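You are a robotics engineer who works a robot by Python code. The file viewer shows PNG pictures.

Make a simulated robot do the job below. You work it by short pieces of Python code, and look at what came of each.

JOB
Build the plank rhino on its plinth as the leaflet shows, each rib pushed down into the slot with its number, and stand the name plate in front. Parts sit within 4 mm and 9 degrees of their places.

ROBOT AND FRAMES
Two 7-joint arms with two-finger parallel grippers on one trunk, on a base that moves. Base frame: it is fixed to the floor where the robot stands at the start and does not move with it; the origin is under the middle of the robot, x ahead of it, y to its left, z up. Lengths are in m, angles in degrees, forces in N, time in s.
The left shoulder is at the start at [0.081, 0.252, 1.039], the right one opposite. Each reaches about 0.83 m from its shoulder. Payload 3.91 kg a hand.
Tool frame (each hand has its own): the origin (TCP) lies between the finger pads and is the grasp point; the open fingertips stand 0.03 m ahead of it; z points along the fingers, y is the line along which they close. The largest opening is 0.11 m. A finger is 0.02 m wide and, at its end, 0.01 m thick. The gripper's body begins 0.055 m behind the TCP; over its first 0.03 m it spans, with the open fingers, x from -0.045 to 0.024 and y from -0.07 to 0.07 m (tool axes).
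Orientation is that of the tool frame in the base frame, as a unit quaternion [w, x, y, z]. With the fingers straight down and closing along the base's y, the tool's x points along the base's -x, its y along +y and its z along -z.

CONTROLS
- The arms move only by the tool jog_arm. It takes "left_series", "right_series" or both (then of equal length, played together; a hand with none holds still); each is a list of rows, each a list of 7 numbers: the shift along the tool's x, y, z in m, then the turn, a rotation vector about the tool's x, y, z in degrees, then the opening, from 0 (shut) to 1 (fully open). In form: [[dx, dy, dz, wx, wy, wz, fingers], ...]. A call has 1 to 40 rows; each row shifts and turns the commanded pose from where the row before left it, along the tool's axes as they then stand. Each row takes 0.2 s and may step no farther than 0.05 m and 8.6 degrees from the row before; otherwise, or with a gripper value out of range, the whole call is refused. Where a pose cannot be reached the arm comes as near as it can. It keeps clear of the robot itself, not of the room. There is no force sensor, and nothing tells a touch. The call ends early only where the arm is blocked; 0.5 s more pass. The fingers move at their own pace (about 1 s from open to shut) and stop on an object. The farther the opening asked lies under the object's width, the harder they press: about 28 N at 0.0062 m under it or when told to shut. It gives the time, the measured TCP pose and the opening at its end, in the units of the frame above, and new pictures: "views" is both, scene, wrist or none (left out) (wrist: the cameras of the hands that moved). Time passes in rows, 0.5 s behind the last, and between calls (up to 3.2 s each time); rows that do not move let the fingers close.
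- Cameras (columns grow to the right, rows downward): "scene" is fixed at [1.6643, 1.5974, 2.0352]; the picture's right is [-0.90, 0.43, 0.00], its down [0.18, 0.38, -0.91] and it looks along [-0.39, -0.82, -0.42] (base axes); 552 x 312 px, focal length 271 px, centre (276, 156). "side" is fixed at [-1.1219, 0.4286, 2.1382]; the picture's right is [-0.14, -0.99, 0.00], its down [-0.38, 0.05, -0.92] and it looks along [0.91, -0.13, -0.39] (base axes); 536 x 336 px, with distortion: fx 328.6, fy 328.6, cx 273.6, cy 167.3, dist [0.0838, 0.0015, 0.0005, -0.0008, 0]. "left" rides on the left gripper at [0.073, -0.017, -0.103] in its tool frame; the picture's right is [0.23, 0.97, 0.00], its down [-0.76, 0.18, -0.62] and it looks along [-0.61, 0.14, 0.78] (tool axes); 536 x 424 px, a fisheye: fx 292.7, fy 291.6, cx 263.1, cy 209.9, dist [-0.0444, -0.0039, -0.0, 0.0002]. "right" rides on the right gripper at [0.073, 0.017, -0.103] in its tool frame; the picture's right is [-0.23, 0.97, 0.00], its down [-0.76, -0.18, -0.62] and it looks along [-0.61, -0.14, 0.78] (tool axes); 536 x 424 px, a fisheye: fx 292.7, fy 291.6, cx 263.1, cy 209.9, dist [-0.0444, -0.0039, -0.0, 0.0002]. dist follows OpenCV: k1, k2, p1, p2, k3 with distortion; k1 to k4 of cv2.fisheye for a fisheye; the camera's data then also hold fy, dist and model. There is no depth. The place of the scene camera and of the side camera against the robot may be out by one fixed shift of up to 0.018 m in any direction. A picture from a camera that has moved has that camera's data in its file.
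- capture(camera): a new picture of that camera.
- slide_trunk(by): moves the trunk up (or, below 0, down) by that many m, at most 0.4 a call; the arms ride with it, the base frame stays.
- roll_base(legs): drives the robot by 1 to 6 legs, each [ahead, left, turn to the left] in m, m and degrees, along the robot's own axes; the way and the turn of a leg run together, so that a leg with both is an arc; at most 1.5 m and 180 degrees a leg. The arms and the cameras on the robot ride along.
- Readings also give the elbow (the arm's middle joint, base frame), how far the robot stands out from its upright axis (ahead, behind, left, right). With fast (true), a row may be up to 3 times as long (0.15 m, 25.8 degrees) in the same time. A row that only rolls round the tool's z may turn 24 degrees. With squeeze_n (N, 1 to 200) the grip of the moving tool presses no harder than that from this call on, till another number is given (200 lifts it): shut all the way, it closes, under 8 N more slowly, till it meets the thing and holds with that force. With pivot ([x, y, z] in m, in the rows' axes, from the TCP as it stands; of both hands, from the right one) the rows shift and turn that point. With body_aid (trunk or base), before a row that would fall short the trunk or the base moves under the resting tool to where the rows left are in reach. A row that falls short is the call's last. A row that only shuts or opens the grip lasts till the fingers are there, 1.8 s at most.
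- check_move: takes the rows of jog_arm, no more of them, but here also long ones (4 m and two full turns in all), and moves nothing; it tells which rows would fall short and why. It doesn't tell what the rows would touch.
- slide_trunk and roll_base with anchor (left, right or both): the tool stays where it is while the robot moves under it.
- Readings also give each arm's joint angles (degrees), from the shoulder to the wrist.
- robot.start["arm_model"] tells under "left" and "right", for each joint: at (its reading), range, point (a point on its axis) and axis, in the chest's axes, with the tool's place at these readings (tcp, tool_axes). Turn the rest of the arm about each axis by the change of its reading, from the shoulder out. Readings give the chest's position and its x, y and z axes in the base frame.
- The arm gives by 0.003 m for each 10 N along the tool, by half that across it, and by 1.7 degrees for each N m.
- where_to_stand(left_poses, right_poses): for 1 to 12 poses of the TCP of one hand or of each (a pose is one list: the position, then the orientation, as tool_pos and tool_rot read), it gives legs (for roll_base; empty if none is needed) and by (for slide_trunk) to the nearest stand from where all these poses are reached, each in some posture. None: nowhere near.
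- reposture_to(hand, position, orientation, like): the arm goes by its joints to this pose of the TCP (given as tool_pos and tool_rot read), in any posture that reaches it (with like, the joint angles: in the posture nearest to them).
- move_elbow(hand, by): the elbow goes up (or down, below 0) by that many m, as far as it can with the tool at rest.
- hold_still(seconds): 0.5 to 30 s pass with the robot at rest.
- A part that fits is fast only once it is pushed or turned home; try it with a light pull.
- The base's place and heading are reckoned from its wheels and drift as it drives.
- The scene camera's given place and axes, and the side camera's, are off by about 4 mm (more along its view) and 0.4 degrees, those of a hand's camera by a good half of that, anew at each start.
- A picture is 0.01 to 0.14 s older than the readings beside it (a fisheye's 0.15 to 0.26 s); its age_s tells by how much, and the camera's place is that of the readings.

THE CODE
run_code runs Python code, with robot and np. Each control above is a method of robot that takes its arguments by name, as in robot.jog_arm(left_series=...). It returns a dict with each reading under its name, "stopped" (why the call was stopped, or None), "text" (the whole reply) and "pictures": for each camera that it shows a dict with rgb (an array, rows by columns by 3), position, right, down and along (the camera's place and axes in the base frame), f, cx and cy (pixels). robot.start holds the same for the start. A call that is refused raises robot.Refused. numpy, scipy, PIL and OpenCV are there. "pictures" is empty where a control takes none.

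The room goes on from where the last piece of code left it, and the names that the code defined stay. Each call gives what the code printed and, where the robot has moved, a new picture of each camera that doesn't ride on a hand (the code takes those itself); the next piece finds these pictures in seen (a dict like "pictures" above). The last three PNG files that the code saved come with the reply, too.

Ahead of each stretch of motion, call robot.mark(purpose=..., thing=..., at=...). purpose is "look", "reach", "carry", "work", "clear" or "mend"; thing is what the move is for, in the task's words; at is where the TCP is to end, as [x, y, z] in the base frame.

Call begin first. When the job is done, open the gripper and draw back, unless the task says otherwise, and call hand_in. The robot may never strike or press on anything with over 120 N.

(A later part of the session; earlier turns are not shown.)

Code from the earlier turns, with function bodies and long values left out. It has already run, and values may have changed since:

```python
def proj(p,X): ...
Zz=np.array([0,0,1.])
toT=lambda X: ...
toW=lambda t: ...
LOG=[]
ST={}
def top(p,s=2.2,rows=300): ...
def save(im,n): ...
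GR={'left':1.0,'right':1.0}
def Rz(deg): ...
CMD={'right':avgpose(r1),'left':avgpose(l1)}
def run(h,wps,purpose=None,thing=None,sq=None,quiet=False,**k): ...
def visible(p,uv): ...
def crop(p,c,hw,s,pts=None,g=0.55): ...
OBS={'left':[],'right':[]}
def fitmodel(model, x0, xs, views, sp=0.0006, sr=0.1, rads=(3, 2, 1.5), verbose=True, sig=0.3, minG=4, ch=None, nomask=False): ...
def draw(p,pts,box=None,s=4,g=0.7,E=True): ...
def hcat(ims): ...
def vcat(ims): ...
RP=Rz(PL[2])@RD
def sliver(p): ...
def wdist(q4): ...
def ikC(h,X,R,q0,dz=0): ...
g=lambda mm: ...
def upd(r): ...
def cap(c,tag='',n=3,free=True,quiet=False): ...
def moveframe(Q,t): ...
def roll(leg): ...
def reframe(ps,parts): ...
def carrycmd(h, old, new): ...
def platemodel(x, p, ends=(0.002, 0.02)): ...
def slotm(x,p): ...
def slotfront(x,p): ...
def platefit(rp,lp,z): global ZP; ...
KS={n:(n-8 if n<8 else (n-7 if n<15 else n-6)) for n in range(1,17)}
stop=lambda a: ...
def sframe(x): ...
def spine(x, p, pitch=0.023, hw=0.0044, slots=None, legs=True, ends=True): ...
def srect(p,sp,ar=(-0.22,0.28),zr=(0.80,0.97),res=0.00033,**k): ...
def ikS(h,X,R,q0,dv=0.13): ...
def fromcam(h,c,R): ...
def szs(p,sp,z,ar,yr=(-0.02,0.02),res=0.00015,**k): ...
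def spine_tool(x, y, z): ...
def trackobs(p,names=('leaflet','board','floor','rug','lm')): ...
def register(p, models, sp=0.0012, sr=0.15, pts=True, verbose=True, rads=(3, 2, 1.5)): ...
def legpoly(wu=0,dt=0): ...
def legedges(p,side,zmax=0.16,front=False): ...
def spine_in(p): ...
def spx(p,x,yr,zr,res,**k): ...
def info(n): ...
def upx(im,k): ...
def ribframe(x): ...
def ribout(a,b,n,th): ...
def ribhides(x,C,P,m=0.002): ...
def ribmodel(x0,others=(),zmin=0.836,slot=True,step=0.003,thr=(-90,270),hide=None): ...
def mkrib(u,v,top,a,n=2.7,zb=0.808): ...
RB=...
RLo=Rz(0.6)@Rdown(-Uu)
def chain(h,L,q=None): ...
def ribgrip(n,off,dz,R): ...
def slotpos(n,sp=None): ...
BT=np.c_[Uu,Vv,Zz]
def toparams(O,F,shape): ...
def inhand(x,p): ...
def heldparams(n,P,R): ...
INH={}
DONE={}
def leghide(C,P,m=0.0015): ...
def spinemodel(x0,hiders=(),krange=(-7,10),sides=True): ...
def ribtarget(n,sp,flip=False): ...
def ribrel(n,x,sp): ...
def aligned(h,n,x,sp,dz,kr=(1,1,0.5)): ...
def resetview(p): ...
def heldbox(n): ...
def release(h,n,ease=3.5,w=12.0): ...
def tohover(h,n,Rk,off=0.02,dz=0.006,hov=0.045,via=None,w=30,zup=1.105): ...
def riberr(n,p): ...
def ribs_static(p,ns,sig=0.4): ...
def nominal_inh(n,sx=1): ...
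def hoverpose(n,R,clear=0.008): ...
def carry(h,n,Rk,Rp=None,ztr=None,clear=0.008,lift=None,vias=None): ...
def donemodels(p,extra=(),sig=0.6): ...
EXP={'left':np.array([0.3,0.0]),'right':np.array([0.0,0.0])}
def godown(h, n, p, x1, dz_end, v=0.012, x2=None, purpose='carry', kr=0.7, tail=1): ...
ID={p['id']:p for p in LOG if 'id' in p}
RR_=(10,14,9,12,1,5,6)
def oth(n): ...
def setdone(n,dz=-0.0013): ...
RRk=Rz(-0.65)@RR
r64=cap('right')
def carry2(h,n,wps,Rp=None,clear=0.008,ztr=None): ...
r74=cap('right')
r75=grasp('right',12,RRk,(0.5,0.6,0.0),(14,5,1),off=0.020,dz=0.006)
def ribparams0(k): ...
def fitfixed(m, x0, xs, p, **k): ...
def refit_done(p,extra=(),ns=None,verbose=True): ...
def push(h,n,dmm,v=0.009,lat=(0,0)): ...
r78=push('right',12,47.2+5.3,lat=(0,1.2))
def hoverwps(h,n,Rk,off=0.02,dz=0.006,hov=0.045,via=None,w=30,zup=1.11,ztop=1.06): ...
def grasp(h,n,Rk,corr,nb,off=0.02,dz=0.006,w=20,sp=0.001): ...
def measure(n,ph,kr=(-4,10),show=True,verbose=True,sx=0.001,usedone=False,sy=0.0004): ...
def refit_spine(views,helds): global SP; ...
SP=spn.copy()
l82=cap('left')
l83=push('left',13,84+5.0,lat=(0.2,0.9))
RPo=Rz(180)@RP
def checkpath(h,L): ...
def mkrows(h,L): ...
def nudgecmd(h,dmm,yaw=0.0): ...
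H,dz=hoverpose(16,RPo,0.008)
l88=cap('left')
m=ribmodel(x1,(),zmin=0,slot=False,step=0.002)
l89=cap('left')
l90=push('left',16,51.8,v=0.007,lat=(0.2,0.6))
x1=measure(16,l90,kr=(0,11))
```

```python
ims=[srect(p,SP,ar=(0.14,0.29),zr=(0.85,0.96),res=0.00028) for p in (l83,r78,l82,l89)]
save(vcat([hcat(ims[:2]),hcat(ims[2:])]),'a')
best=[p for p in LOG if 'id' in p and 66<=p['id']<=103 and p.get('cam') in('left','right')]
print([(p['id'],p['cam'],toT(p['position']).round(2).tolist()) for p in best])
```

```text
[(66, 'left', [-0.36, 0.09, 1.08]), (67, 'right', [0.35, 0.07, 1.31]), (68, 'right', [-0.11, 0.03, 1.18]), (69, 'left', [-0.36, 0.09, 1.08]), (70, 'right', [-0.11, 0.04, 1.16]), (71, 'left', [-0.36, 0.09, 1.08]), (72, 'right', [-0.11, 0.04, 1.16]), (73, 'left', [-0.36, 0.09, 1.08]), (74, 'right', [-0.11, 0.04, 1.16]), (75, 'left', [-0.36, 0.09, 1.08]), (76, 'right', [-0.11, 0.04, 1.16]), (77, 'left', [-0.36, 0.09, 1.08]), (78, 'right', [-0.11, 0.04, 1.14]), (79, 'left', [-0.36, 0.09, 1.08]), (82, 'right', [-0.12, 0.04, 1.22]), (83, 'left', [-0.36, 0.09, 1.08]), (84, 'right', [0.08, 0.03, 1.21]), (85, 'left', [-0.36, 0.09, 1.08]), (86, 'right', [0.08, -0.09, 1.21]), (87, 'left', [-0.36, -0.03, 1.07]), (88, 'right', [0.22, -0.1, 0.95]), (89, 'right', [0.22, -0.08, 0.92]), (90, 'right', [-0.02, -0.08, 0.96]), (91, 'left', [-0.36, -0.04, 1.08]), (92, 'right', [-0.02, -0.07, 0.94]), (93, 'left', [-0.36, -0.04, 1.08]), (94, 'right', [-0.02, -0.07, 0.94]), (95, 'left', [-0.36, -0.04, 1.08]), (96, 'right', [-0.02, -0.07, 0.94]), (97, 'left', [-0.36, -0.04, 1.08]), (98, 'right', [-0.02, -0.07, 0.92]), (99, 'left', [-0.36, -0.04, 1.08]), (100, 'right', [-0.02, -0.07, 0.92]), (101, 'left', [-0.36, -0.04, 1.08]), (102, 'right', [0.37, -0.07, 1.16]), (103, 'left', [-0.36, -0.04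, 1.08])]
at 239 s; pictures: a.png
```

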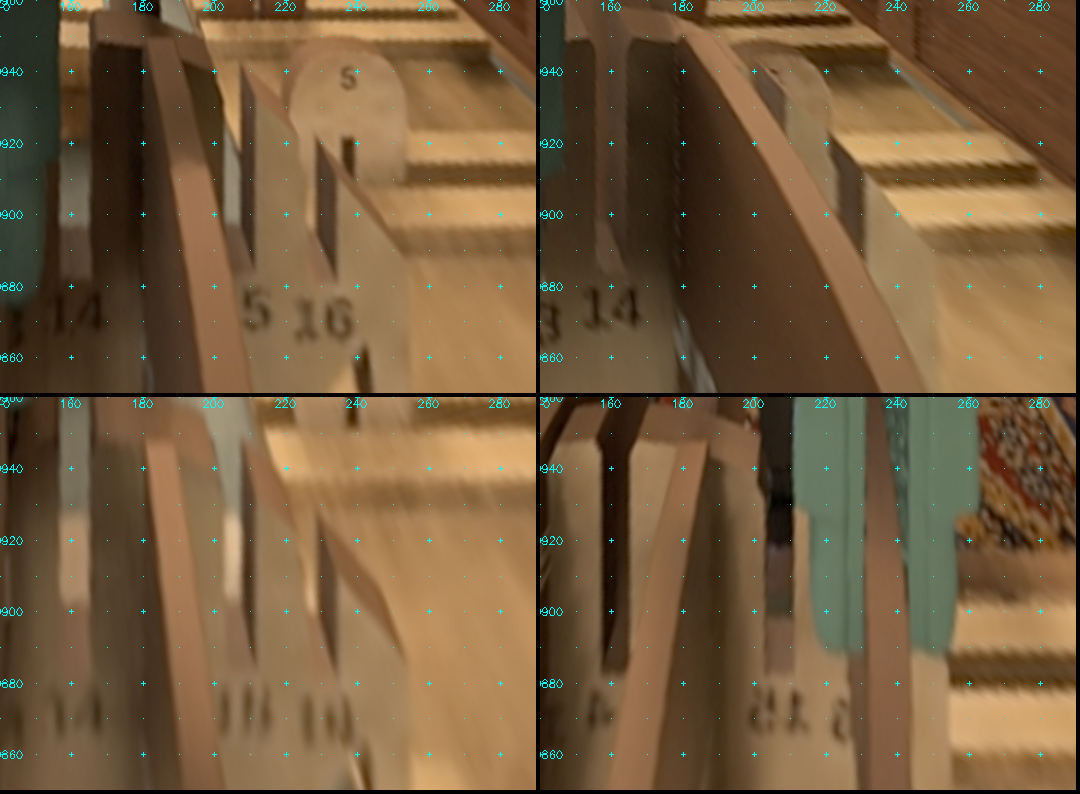

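```python
release('left',16,ease=3.5,w=12.0)
l91=cap('left')
def blink(pa,pb,c,hw,s): return hcat([crop(pa,c,hw,s),crop(pb,c,hw,s)])
save(blink(l90,l91,(255,140),45,6),'a')
x0=heldparams(16,l91['P'],l91['R'])
m=ribmodel(x0,(),zmin=0,slot=False,step=0.002)
r=fitfixed(m,x0,np.array([0.001,0.0003,2,0.5,0.003,0,0,0,0]),l91); print(np.round(inhand(r[0],l91)[0]*1000,1),r[1])
x0=heldparams(16,l90['P'],l90['R'])
m=ribmodel(x0,(),zmin=0,slot=False,step=0.002)
r=fitfixed(m,x0,np.array([0.001,0.0003,2,0.5,0.003,0,0,0,0]),l90); print(np.round(inhand(r[0],l90)[0]*1000,1),r[1])
```

```text
left T=[0.1417 0.1233 1.0093] w=0.0126 q=[ 108  -11 -100   86   95  -80  -84] err(mm)=[ 1.4 -1.6 -1.5] rot=[0.06 0.14 0.01]
 cap left 171 pose-cmd [ 0.9 -0.8 -1.4] [0.12 0.17 0.07]
  view 171 left 34 / 172 med 0.14 [ 0.  0. -0.  0.  0. -0.]
[-20.7  -0.7  39. ] [0.0004 0.0003 0.6004 0.2419 0.0009 0.     0.     0.     0.    ]
  view 170 left 37 / 172 med 0.11 [-0.  0. -0.  0. -0. -0.]
[-20.7   0.3  40.3] [0.0003 0.0003 0.5744 0.2327 0.0008 0.     0.     0.     0.    ]
at 240 s; pictures: scene, side, a.png
```

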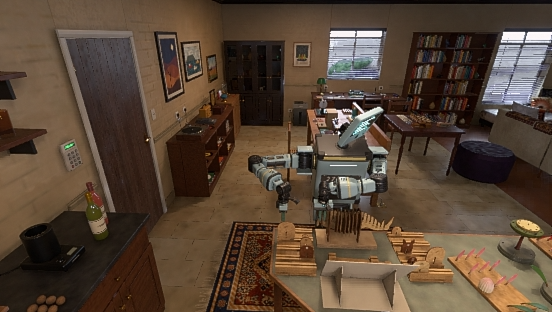

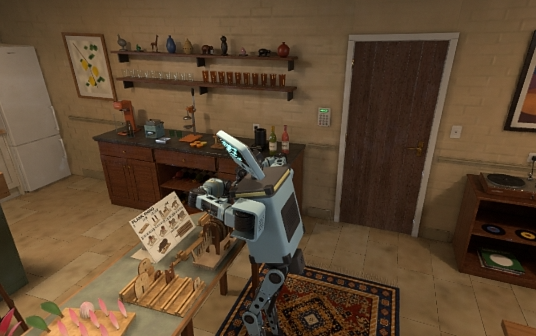

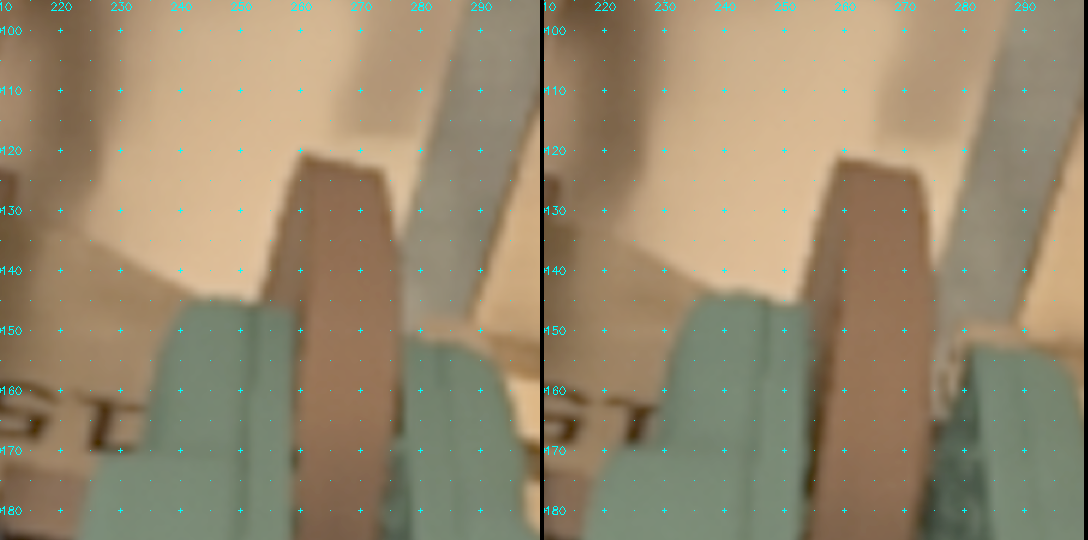

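```python
setdone(16,0.0)
run('left',hoverwps('left',15,RLo,off=0.020,dz=0.012,hov=0.04,ztop=1.05,via=[(toW([-0.14,0.21,1.122]),Rz(45)@RPo,GR['left'],0.12)]),'reach','rib 15',tail=2)
l92=cap('left')
register(l92,ribs_static(l92,(15,2,7,3)),pts=False,sp=0.002,sr=0.15,rads=(4,3,2,1.5))
print('L',np.round((l92['P']-CMD['left'][0])@BT*1000,1))
save(top(l92,2.0,260),'a'); save(draw(l92,np.concatenate([m[0] for m in ribs_static(l92,(15,2,7,3))]),s=2.5),'b')
```

```text
left T=[-0.3872  0.3793  0.9745] w=0.0306 q=[ 103   40 -102   57   96  -79  -72] err(mm)=[ 0.2 -1.7  2. ] rot=[-0.17  0.19 -0.04]
 cap left 172 pose-cmd [-0.8 -1.5  1.9] [-0.18  0.17  0.04]
  reg 172 left [86, 55, 50, 2] med 0.22 pts 0  [-0.71  1.62  3.96 -0.39  0.38 -0.24] sd [0.19 0.12 0.21]
L [-2.2 -0.4  5.8]
at 245 s; pictures: scene, side, a.png, b.png
```

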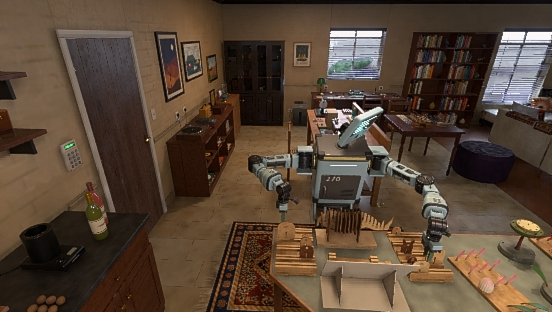

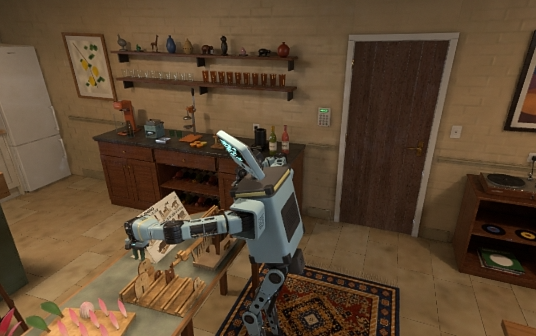

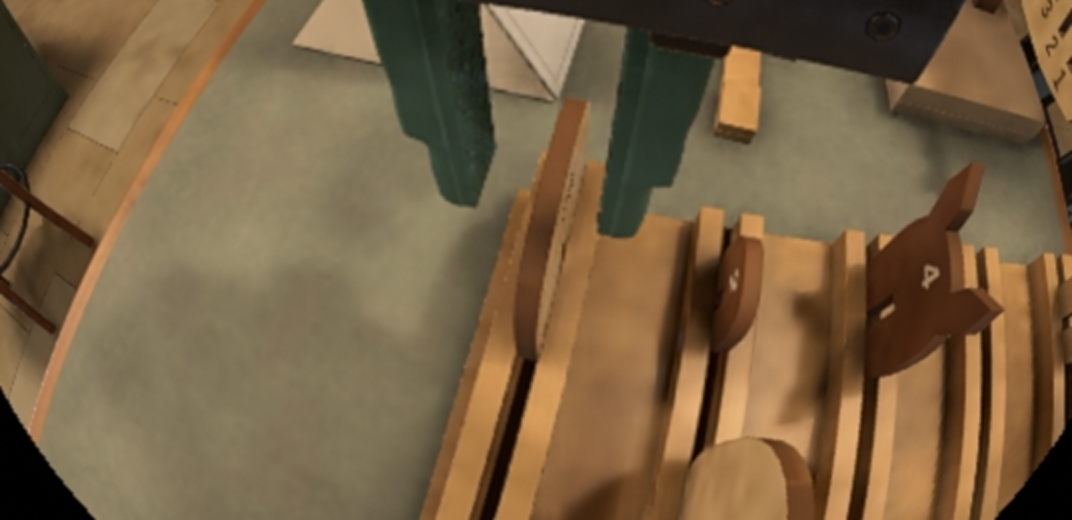

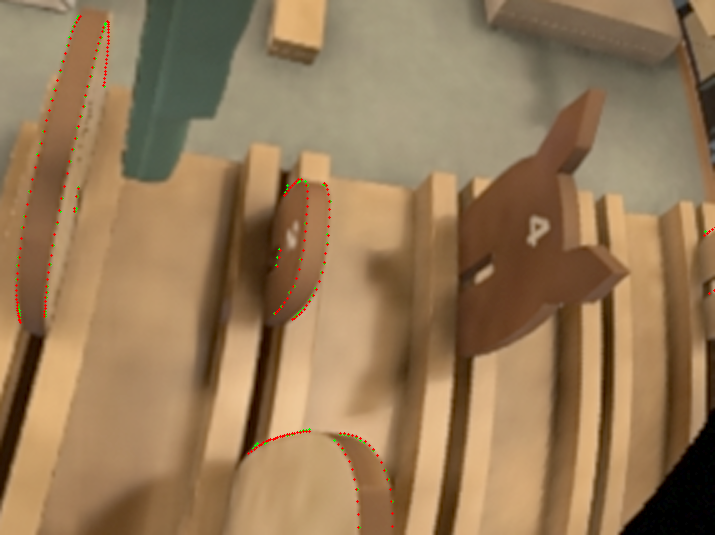

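```python
l93=grasp('left',15,RLo,(-1.2,-0.5,1.8),(2,7),off=0.020,dz=0.012,sp=0.0015)
P=CMD['left'][0]
l94=carry2('left',15,[(P+Zz*0.10,RLo,0.0,0.04),(toW([-0.33,0.31,1.13]),Rz(-18)@RLo,0.0,0.08),(toW([-0.17,0.20,1.195]),Rz(-55)@RLo,0.0,0.1),(toW([0.0,0.135,1.197]),Rz(-86)@RLo,0.0,0.08)],Rp=RPo,clear=0.016)
x1=measure(15,l94,kr=(0,11))
m=ribmodel(x1,(),zmin=0,slot=False,step=0.002)
save(crop(l94,(268,125),50,9,pts=np.r_[proj(l94,m(x1,l94)[0]),proj(l94,spinemodel(SP,[x1],krange=(7,11))(SP,l94)[0])]),'c')
```

```text
left T=[-0.386   0.3785  0.9312] w=0.0071 q=[  98   38 -102   54   95  -75  -74] err(mm)=[ 0.2 -3.   0.5] rot=[-0.28  0.16 -0.04]
 cap left 173 pose-cmd [-0.3 -2.5 -0.4] [-0.28  0.21  0.03]
  reg 173 left [50, 46] med 0.15 pts 0  [ 0.38  0.91  0.27 -0.06 -0.02 -0.05] sd [0.17 0.34 0.65]
P [-0.3866  0.38    0.9306] plan [-0.3874  0.381   0.9325]
  view 173 left 63 / 186 med 0.11 [-0.  0.  0. -0. -0. -0.]
shift [ 0.0004 -0.001   0.0859  0.0978 -0.0001] INH [-19.8   0.3  66.7] [ 0.02 -0.17 -0.23]
left T=[0.1175 0.123  1.1682] w=0.0071 q=[124  -6 -88  87 110 -90 -87] err(mm)=[ 0.3 -2.1  0.4] rot=[-0.28 -0.24 -0.04]
 cap left 174 pose-cmd [-0.3 -1.2 -0.3] [-0.19 -0.2   0.  ]
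  reg 174 left [162, 67] med 0.24 pts 0  [ 1.21  1.74  0.7  -0.09  0.18 -0.05] sd [0.26 0.25 0.34]
in hand [-19.5  -0.1  66.5] [ 0.25  0.   -0.15] sd x 0.11
hand cam REL [  0.18   0.91 130.82] [-0.41  0.17  0.21] err (array([0. , 0.5, 0.5]), array([-0.36, -0.08, -0.05]))
at 251 s; pictures: scene, side, b.png, a.png, c.png
```

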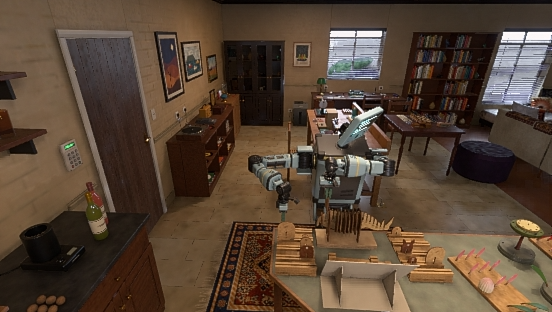

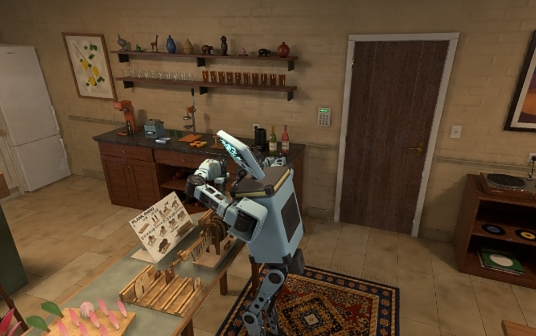

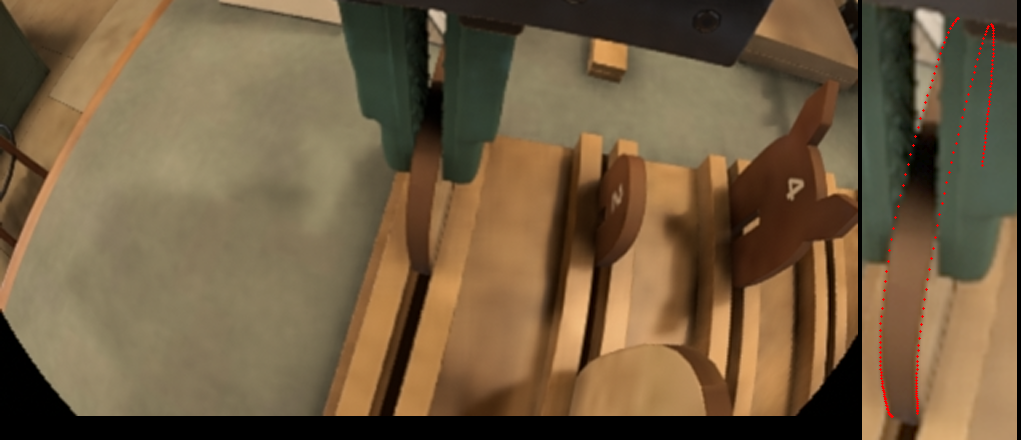

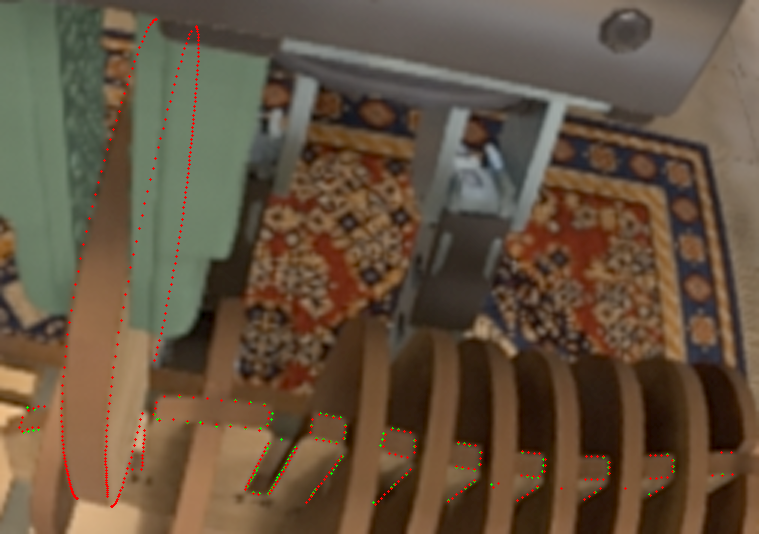

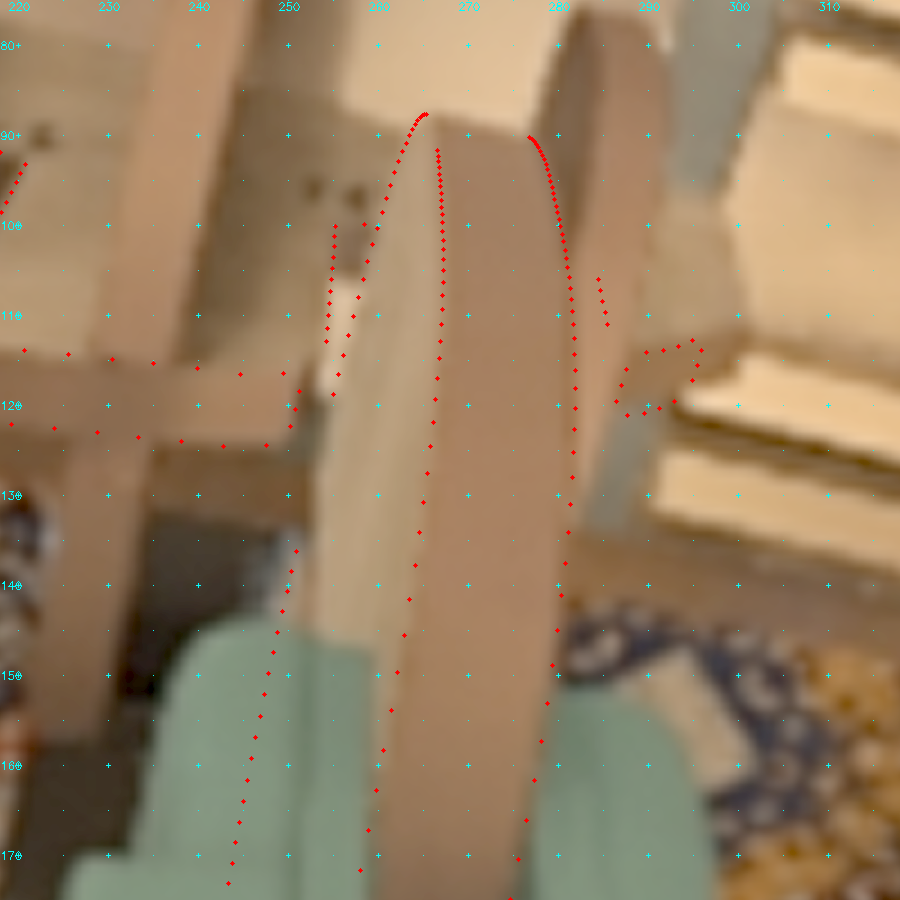

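```python
EXP['left']=np.array([-0.2,0.7])
godown('left',15,l94,x1,0.066,v=0.011)
l95=cap('left'); x1=measure(15,l95,kr=(0,11))
```

```text
corr [ 0.02 -1.11] from dz 130.3
left T=[0.1162 0.1239 1.1034] w=0.0071 q=[118  -6 -93  91 104 -85 -85] err(mm)=[-0.9  0.2 -0.2] rot=[ 0.01 -0.06  0.05]
 cap left 175 pose-cmd [-0.8  0.8 -0.2] [-0.01  0.02  0.06]
  reg 175 left [134, 66] med 0.33 pts 0  [ 1.81  0.93  2.39 -0.11  0.24  0.05] sd [0.19 0.21 0.28]
in hand [-19.6  -0.2  66.8] [ 0.13 -0.    0.04] sd x 0.10
hand cam REL [ 0.26  1.45 67.99] [0.01 0.18 0.09] err (array([0.2, 2.2, 2.3]), array([-0.22,  0.17,  0.11]))
at 253 s; pictures: scene, side, a.png
```

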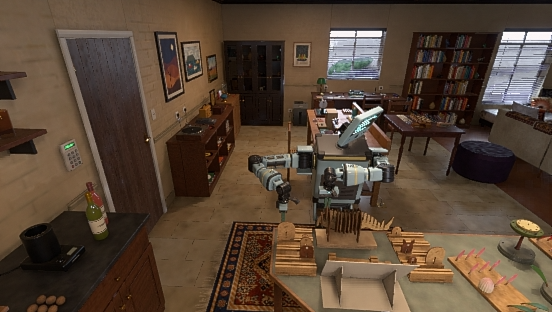

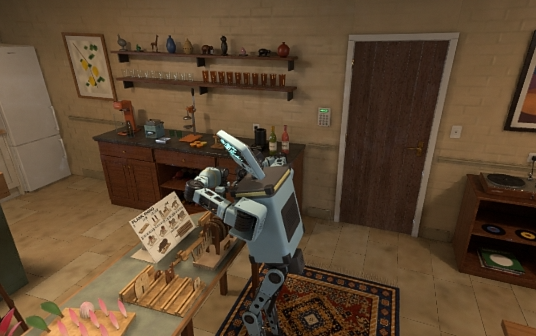

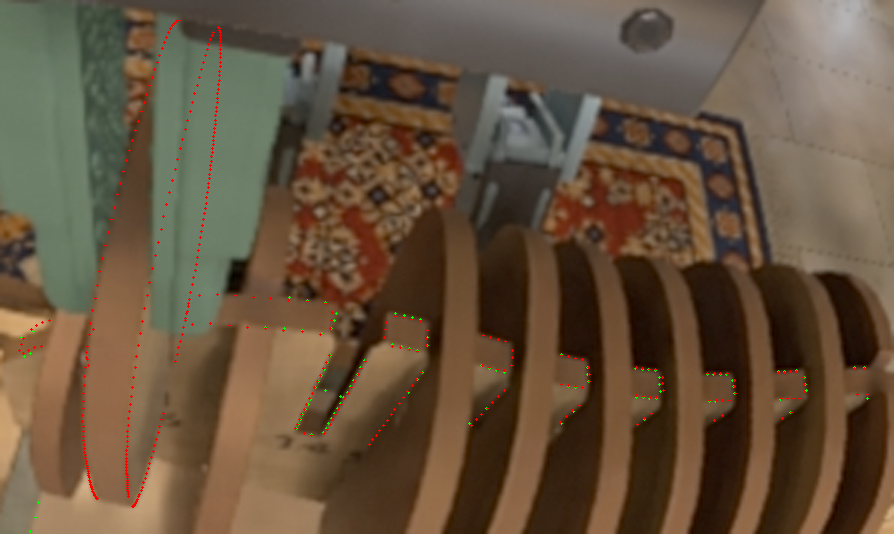

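```python
l96=push('left',15,69.5,v=0.008,lat=(-0.2,-1.2))
x1=measure(15,l96,kr=(0,11))
print('reading-based dz',(ST['left_tool_pos'][2]-INH[15][0][2]-slotpos(15)[2])*1000)
```

```text
left T=[0.1169 0.1224 1.0365] w=0.0071 q=[112  -7 -99  92  98 -80 -83] err(mm)=[ 0.1 -0.1  2.4] rot=[ 0.01 -0.06  0.05]
 cap left 176 pose-cmd [-0.7  0.9  2.1] [-0.01 -0.01  0.09]
  reg 176 left [96, 54] med 0.31 pts 0  [ 1.38  0.82  0.89 -0.11  0.34  0.19] sd [0.19 0.19 0.22]
in hand [-19.6  -0.1  66.8] [ 0.2 -0.   0.1] sd x 0.10
hand cam REL [-0.09 -0.   -0.75] [-0.04  0.31  0.19] err (array([-0. ,  2. ,  3.1]), array([-0.27,  0.23,  0.27]))
reading-based dz -1.2680559083960707
at 255 s; pictures: scene, side, a.png
```

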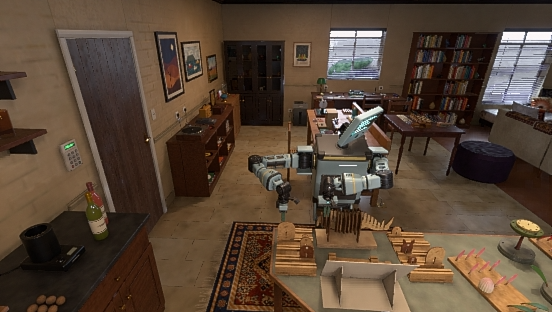

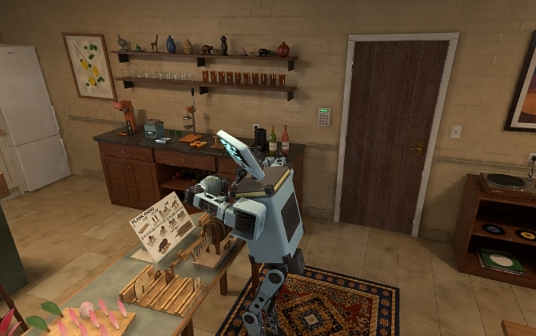

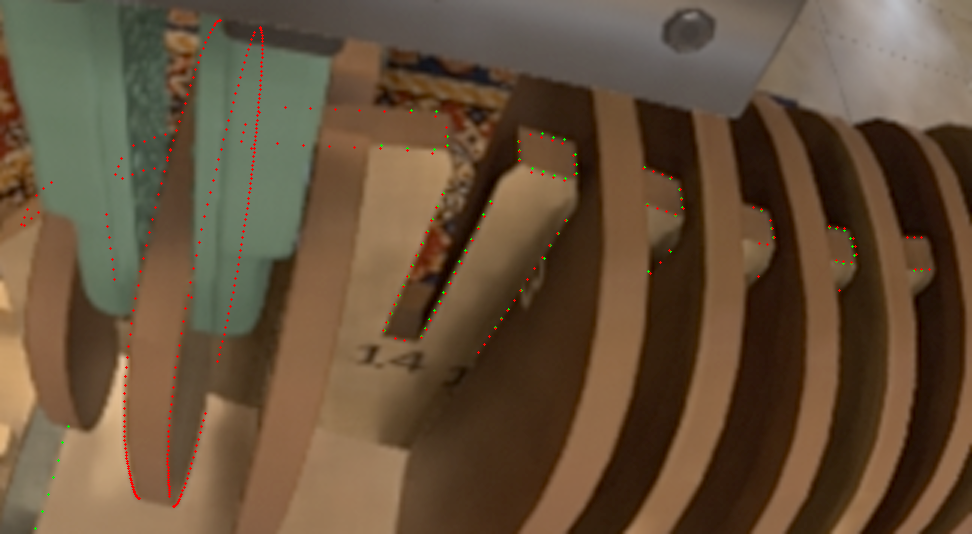

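```python
release('left',15,ease=2.5,w=11.5); setdone(15,-0.0008)
run('left',hoverwps('left',7,RLo,off=0.020,dz=0.008,hov=0.042,ztop=1.06,via=[(toW([-0.19,0.18,1.125]),Rz(45)@RPo,GR['left'],0.12)]),'reach','rib 7',tail=2)
l97=cap('left'); r97=cap('right')
register(r97,ribs_static(r97,(14,1,5,6)),pts=False,sp=0.002,sr=0.2,rads=(4,3,2,1.5))
print('R',np.round((r97['P']-CMD['right'][0])@BT*1000,1))
register(l97,ribs_static(l97,(7,2,3)),pts=False,sp=0.002,sr=0.15,rads=(4,3,2,1.5))
print('L',np.round((l97['P']-CMD['left'][0])@BT*1000,1))
save(vcat([top(r97,2.0,260),top(l97,2.0,260)]),'a')
```

```text
left T=[0.117  0.1237 1.037 ] w=0.0122 q=[112  -7 -99  92  98 -80 -83] err(mm)=[0.2 1.2 0.4] rot=[ 0.01 -0.06  0.05]
left T=[-0.5076  0.2989  0.9913] w=0.0298 q=[ 109   60 -107   71   97  -79  -80] err(mm)=[-0.3  2.7  0.2] rot=[-0.33 -0.09  0.07]
 cap left 177 pose-cmd [-1.3  3.6  0.6] [-0.26 -0.04  0.05]
 cap right 178 pose-cmd [0.4 0.  0.8] [0.17 0.19 0.15]
  reg 178 right [144, 0, 0, 0] med 0.13 pts 0  [-0.51  0.28  0.14  0.09  0.04 -0.07] sd [0.33 0.21 0.45]
R [-0.2  0.   1. ]
  reg 177 left [70, 0, 52] med 0.17 pts 0  [-0.82 -0.49  0.49 -0.04  0.01  0.07] sd [0.31 0.2  0.56]
L [-1.8  2.8  1.1]
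at 261 s; pictures: scene, side, a.png
```

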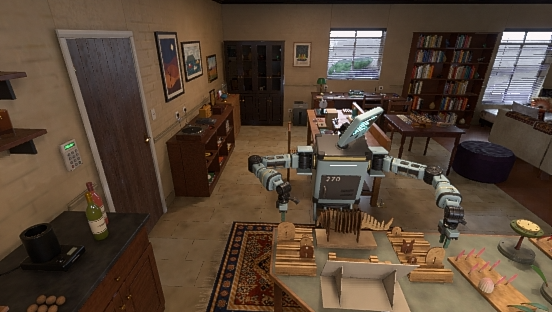

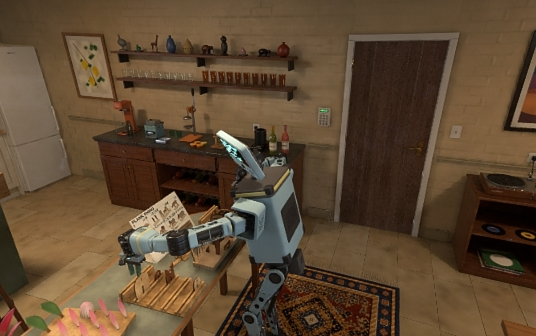

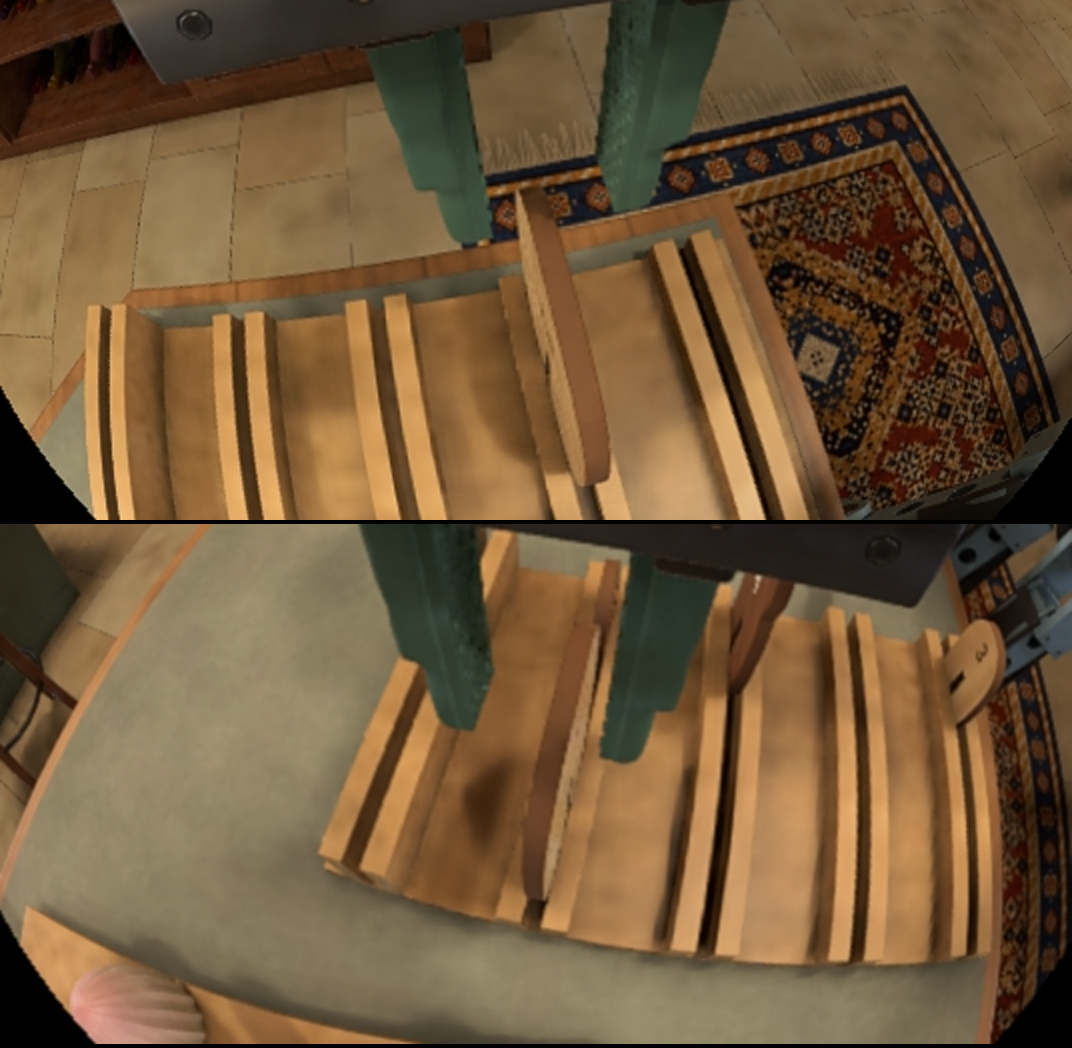

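```python
r98=grasp('right',14,RRk,(-0.5,0.3,0.3),(5,6),off=0.020,dz=0.006)
P=CMD['right'][0]
r99=carry2('right',14,[(P+Zz*0.12,RRk,0.0,0.05),(toW([0.29,0.115,1.19]),Rz(22)@RRk,0.0,0.07),(toW([0.17,0.095,1.222]),Rz(72)@RRk,0.0,0.07)],clear=0.012)
x1=measure(14,r99,kr=(0,11))
m=ribmodel(x1,(),zmin=0,slot=False,step=0.002)
save(crop(r99,(262,110),50,9,pts=np.r_[proj(r99,m(x1,r99)[0]),proj(r99,spinemodel(SP,[x1],krange=(4,11))(SP,r99)[0])]),'c')
```

```text
right T=[0.3391 0.1198 0.9575] w=0.0072 q=[ 106   75 -110  128 -101   76  -36] err(mm)=[-1.1  0.   1.8] rot=[0.11 0.03 0.26]
 cap right 179 pose-cmd [-0.5  0.3  1.3] [0.15 0.   0.26]
  reg 179 right [26, 21] med 0.15 pts 0  [-0.6  -0.66 -0.24 -0.01  0.    0.02] sd [0.31 0.38 0.9 ]
P [0.3395 0.1192 0.9568] plan [0.3397 0.1201 0.956 ]
  view 179 right 87 / 224 med 0.16 [ 0.  0. -0.  0.  0. -0.]
shift [ 0.     -0.0005  0.3611  0.512   0.0001] INH [-20.3   0.1  78.9] [-0.4 -0.   0. ]
right T=[0.069  0.0847 1.2019] w=0.0071 q=[126  28 -83 121 -64  94 -83] err(mm)=[-0.7 -0.9  2.3] rot=[ 0.    0.   -0.19]
 cap right 180 pose-cmd [-1.1 -0.2  2.1] [-0.01  0.04 -0.18]
  reg 180 right [144, 68] med 0.18 pts 0  [-0.13 -0.76  1.17  0.04 -0.07  0.07] sd [0.27 0.31 0.37]
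in hand [-20.9  -0.4  78.9] [ 0.09 -0.   -0.01] sd x 0.09
hand cam REL [ -1.02  -0.07 154.02] [ 0.   -0.09  0.  ] err (array([-0.8, -0.8,  3.3]), array([ 0.06, -0.  , -0.11]))
at 267 s; pictures: scene, side, b.png, a.png, c.png
```

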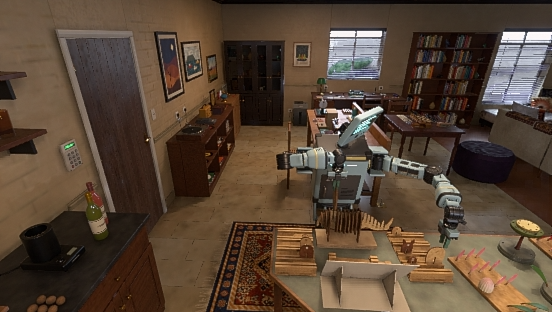

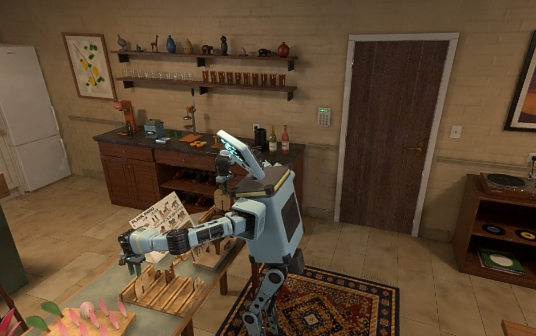

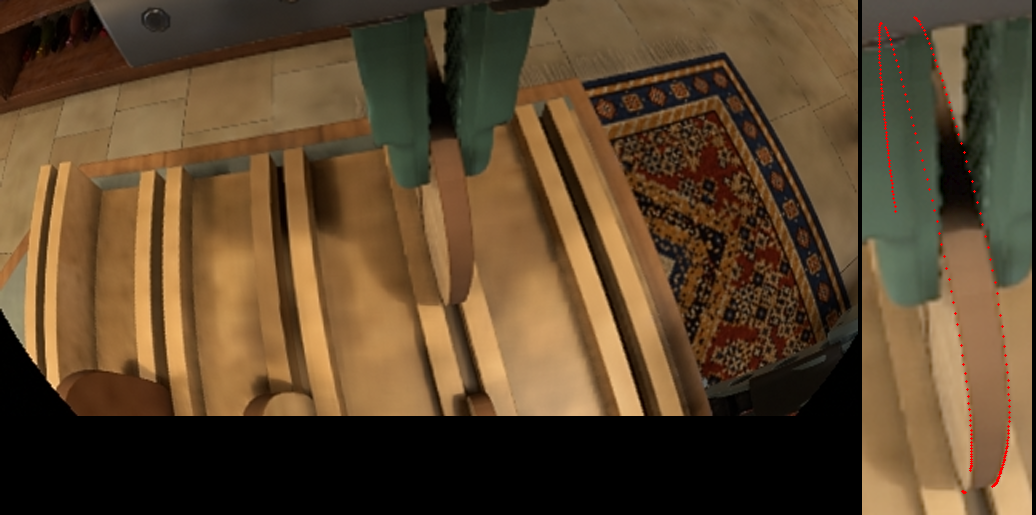

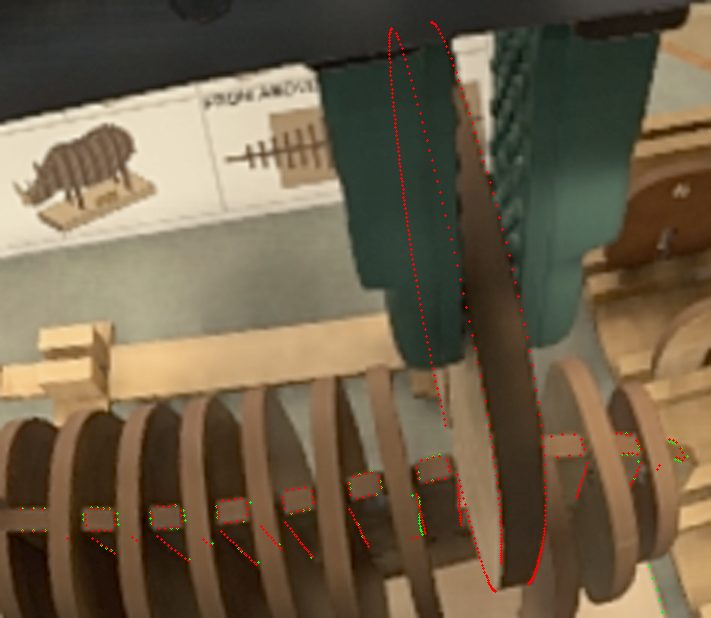

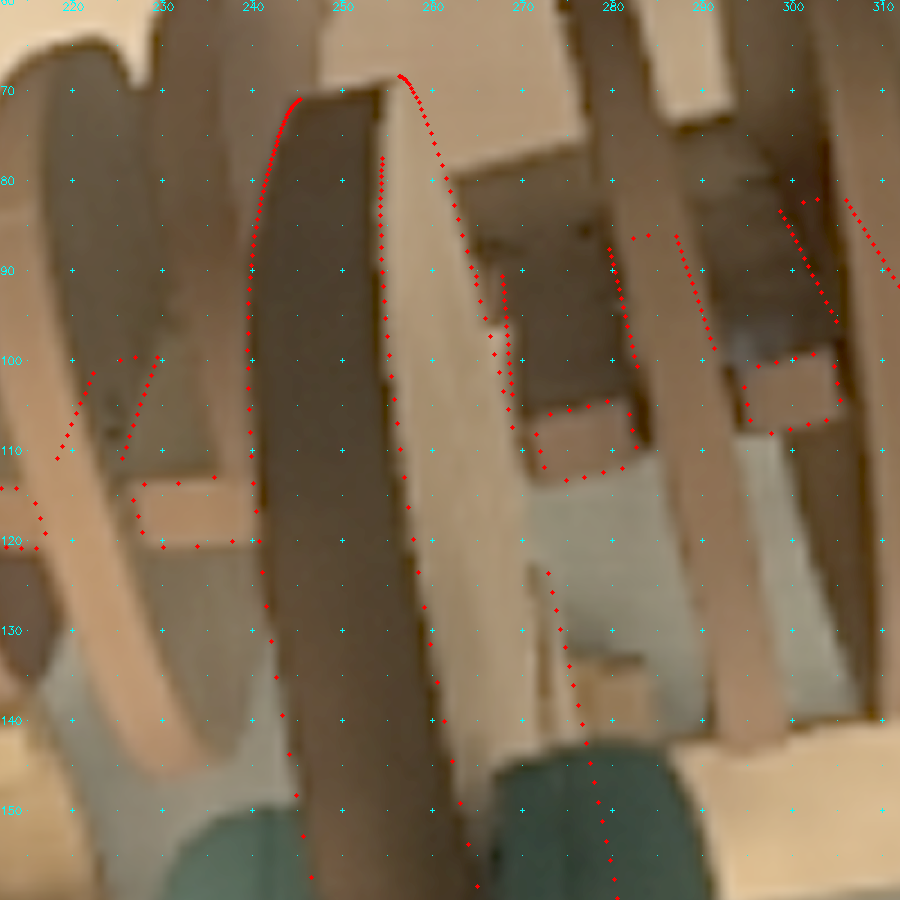

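```python
_spinemodel0=spinemodel
def spinemodel(x0,hiders=(),krange=(-7,10),sides=True):
    m0=_spinemodel0(x0,hiders,krange,sides); cache={}
    def m(x,p):
        P,T,_=m0(x,p)
        if id(p) not in cache:
            O,F=sframe(x); q=(P-O)@F; k=np.ones(len(P),bool)
            for n in DONE: k&=~(np.abs(q[:,0]-0.023*KS[n])<0.0052)
            cache[id(p)]=k
        k=cache[id(p)]; return P[k],T[k],None
    return m
EXP['right']=np.array([-0.5,-0.4])
godown('right',14,r99,x1,0.082)
r100=cap('right'); x1=measure(14,r100,kr=(0,11))
```

```text
corr [ 0.72 -0.33] from dz 150.7
right T=[0.0693 0.0838 1.1308] w=0.0071 q=[122  28 -90 127 -72  88 -81] err(mm)=[-1.2 -1.6 -0.1] rot=[ 0.   -0.06 -0.19]
 cap right 181 pose-cmd [-0.8 -1.4  1. ] [-0.07 -0.05 -0.19]
  reg 181 right [80, 64] med 0.31 pts 0  [ 0.18  1.68 -0.85 -0.04  0.05  0.08] sd [0.2  0.27 0.31]
in hand [-21.   -0.5  78.9] [ 0.13 -0.   -0.01] sd x 0.08
hand cam REL [-0.82  0.52 82.07] [-0.19 -0.1  -0.  ] err (array([-1.4,  0. ,  0.1]), array([-0.13, -0.03, -0.11]))
at 269 s; pictures: scene, side, a.png
```

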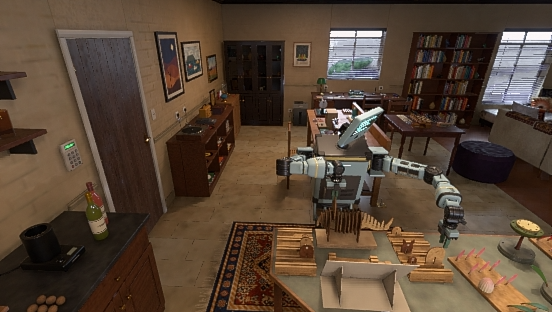

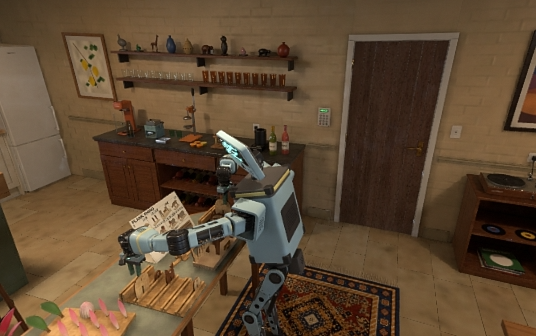

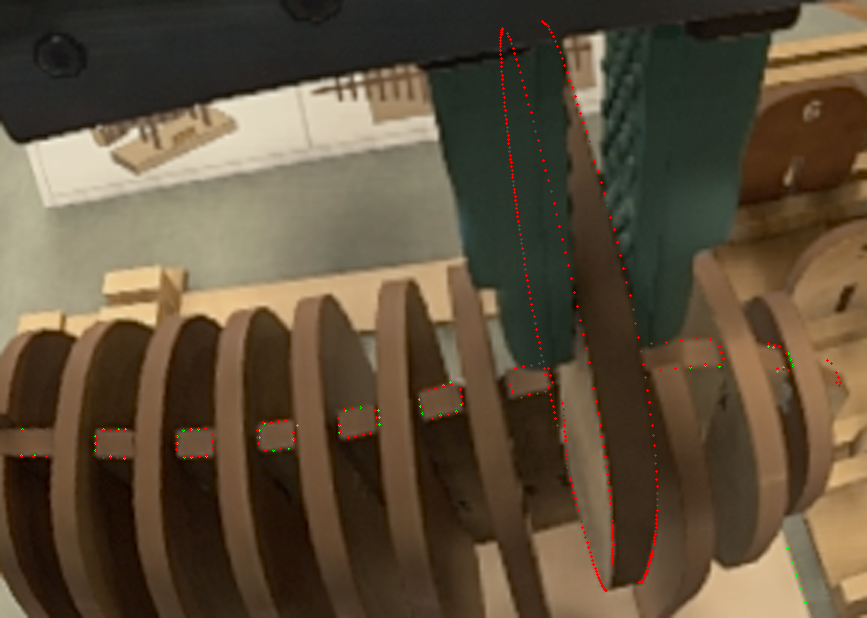

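```python
r101=push('right',14,82+5.5,lat=(0.7,-0.3))
x1=measure(14,r101,kr=(0,11))
print('reading-based dz',(ST['right_tool_pos'][2]-INH[14][0][2]-slotpos(14)[2])*1000)
```

```text
right T=[0.0702 0.0834 1.047 ] w=0.0071 q=[113  28 -98 130 -87  82 -78] err(mm)=[-1.  -1.7  3.6] rot=[ 0.32  0.02 -0.04]
 cap right 182 pose-cmd [-0.6 -1.3  3.8] [ 0.28  0.03 -0.05]
  reg 182 right [70, 47] med 0.25 pts 0  [ 0.24  1.61  0.17  0.08 -0.06 -0.01] sd [0.12 0.23 0.25]
in hand [-21.5  -0.7  78.7] [ 0.06 -0.    0.14] sd x 0.09
hand cam REL [ 0.24  1.5  -1.21] [ 0.32  0.02 -0.1 ] err (array([-1.2,  0.8,  4.1]), array([ 0.37,  0.02, -0.06]))
reading-based dz -1.9339887655170918
at 272 s; pictures: scene, side, a.png
```

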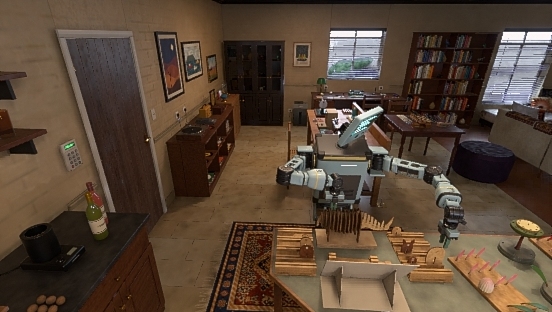

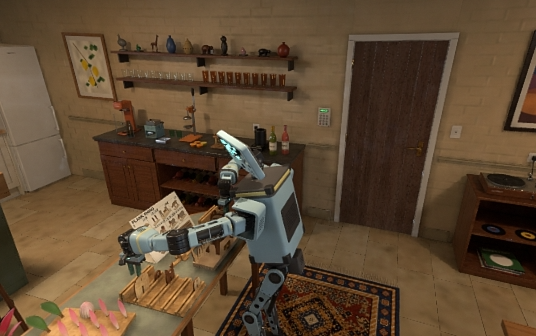

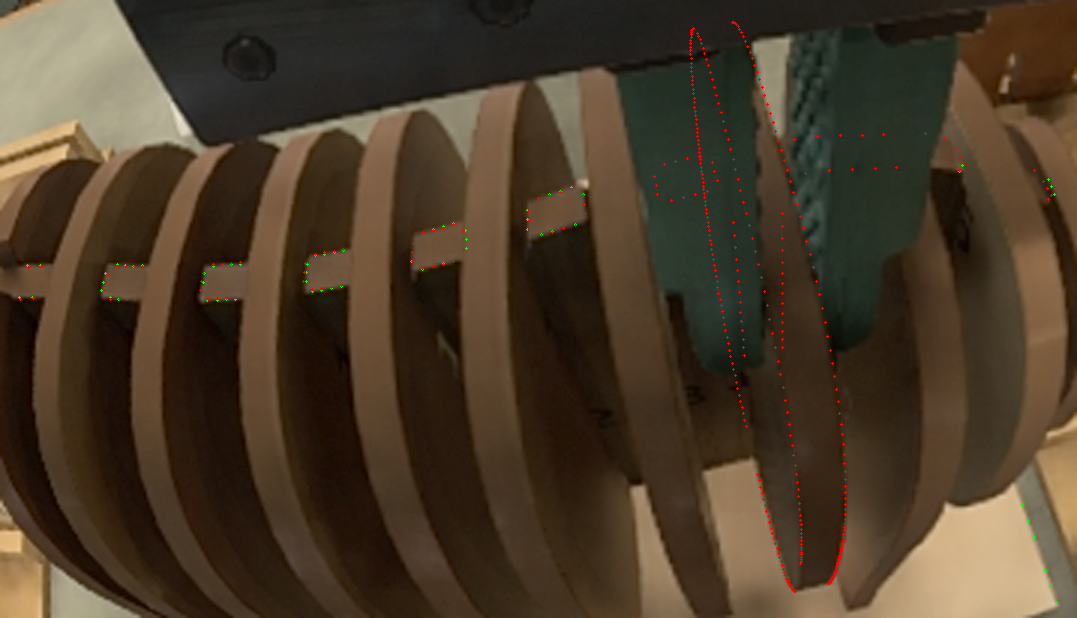

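```python
s5=toT(slotpos(5)); s6=toT(slotpos(6)); print(s5,s6,toT(slotpos(1)))
G5=toT(ribgrip(5,0.019,0.004,RRk))
for du in (0,-0.006,-0.012):
    L=[([0.07,0.085,1.11],RP),([G5[0],G5[1],1.1],RRk),(G5,RRk),(G5+[0,0,0.22],RRk),([0.0,0.09,1.175],RP),([-0.135,0.089,1.175],RP),([s5[0]+du,0.089,1.15],RP),([s5[0]+du,0.089,1.01],RP)]
    print(du,robot.check_move(right_series=mkrows('right',L))['text'][:200])
```

```text
[-0.1593  0.1087  0.964 ] [-0.1363  0.1084  0.973 ] [-0.2513  0.1099  0.925 ]
0 every row is in reach
-0.006 every row is in reach
-0.012 every row is in reach
at 272 s; pictures: scene, side
```

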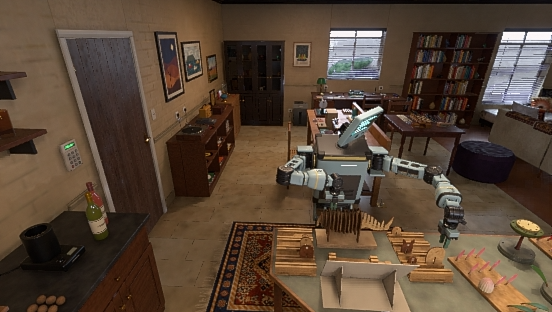

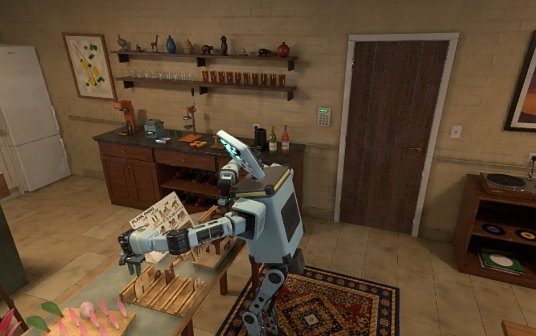

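```python
release('right',14,ease=3.0,w=11.5); setdone(14,-0.0015)
run('right',hoverwps('right',5,RRk,off=0.019,dz=0.004,hov=0.048,ztop=1.085,via=[(toW([0.15,0.15,1.122]),Rz(-55)@RP,GR['right'],0.08)]),'reach','rib 5',tail=2)
r102=cap('right')
for n in (1,5,6):
    o=[RB[k] for k in RR_ if k!=n]
    V=[p for p in [ID[i] for i in (11,16,22,24,104)]+[r64,r74,r75] if visible(p,proj(p,ribframe(RB[n])[0]+Zz*RB[n][6]*0.8)).all()]
    m1=ribmodel(RB[n],o,zmin=0.834,step=0.002); m2=ribmodel(RB[n],[RB[k] for k in (1,5,6) if k!=n],zmin=0.834,step=0.002)
    mm=lambda x,p:(m2 if p is r102 else m1)(x,p)
    r=fitmodel(mm,RB[n],np.array([0.003,0.002,0.3,0.5,0.003,0.003,0.003,0.02,0]),V+[r102],rads=(3,2,1.5),sp=0.0007,sr=0.1,verbose=False)
    RB[n]=r[0]; print(n,np.round(r[0],4),'top %.4f bot %.4f'%(r[0][4]+r[0][6],r[0][4]-r[0][6]))
resetview(r102); register(r102,ribs_static(r102,(1,5,6)),pts=False,sp=0.002,sr=0.15,rads=(4,3,2,1.5))
print('R',np.round((r102['P']-CMD['right'][0])@BT*1000,1))
save(top(r102,2.0,260),'a'); save(draw(r102,np.concatenate([m[0] for m in ribs_static(r102,(1,5,6))]),s=3),'b')
```

```text
right T=[0.0716 0.0849 1.0487] w=0.0117 q=[113  28 -98 130 -86  82 -78] err(mm)=[ 0.3 -0.2  2.3] rot=[ 0.22  0.08 -0.04]
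right T=[0.2192 0.2037 0.9562] w=0.0304 q=[ 107   47 -109  112  -95   73  -24] err(mm)=[-1.4  1.   2.1] rot=[-0.11 -0.03  0.01]
 cap right 183 pose-cmd [-1.3  1.3  2.5] [-0.09  0.05  0.01]
1 [ 0.2385  0.1215 -0.44    0.6378  0.8304  0.0209  0.027   2.7937  0.    ] top 0.8573 bot 0.8034
5 [ 0.2394  0.2029 -0.6107 -0.0361  0.8545  0.0349  0.0503  2.7803  0.    ] top 0.9048 bot 0.8042
6 [ 0.2404  0.285  -0.8222  0.1539  0.8621  0.0408  0.0571  2.7838  0.    ] top 0.9192 bot 0.8051
  reg 183 right [38, 101, 105] med 0.22 pts 0  [-0.01 -0.33  0.03  0.11  0.06  0.01] sd [0.21 0.13 0.1 ]
R [-1.1  1.   2.5]
at 277 s; pictures: scene, side, a.png, b.png
```

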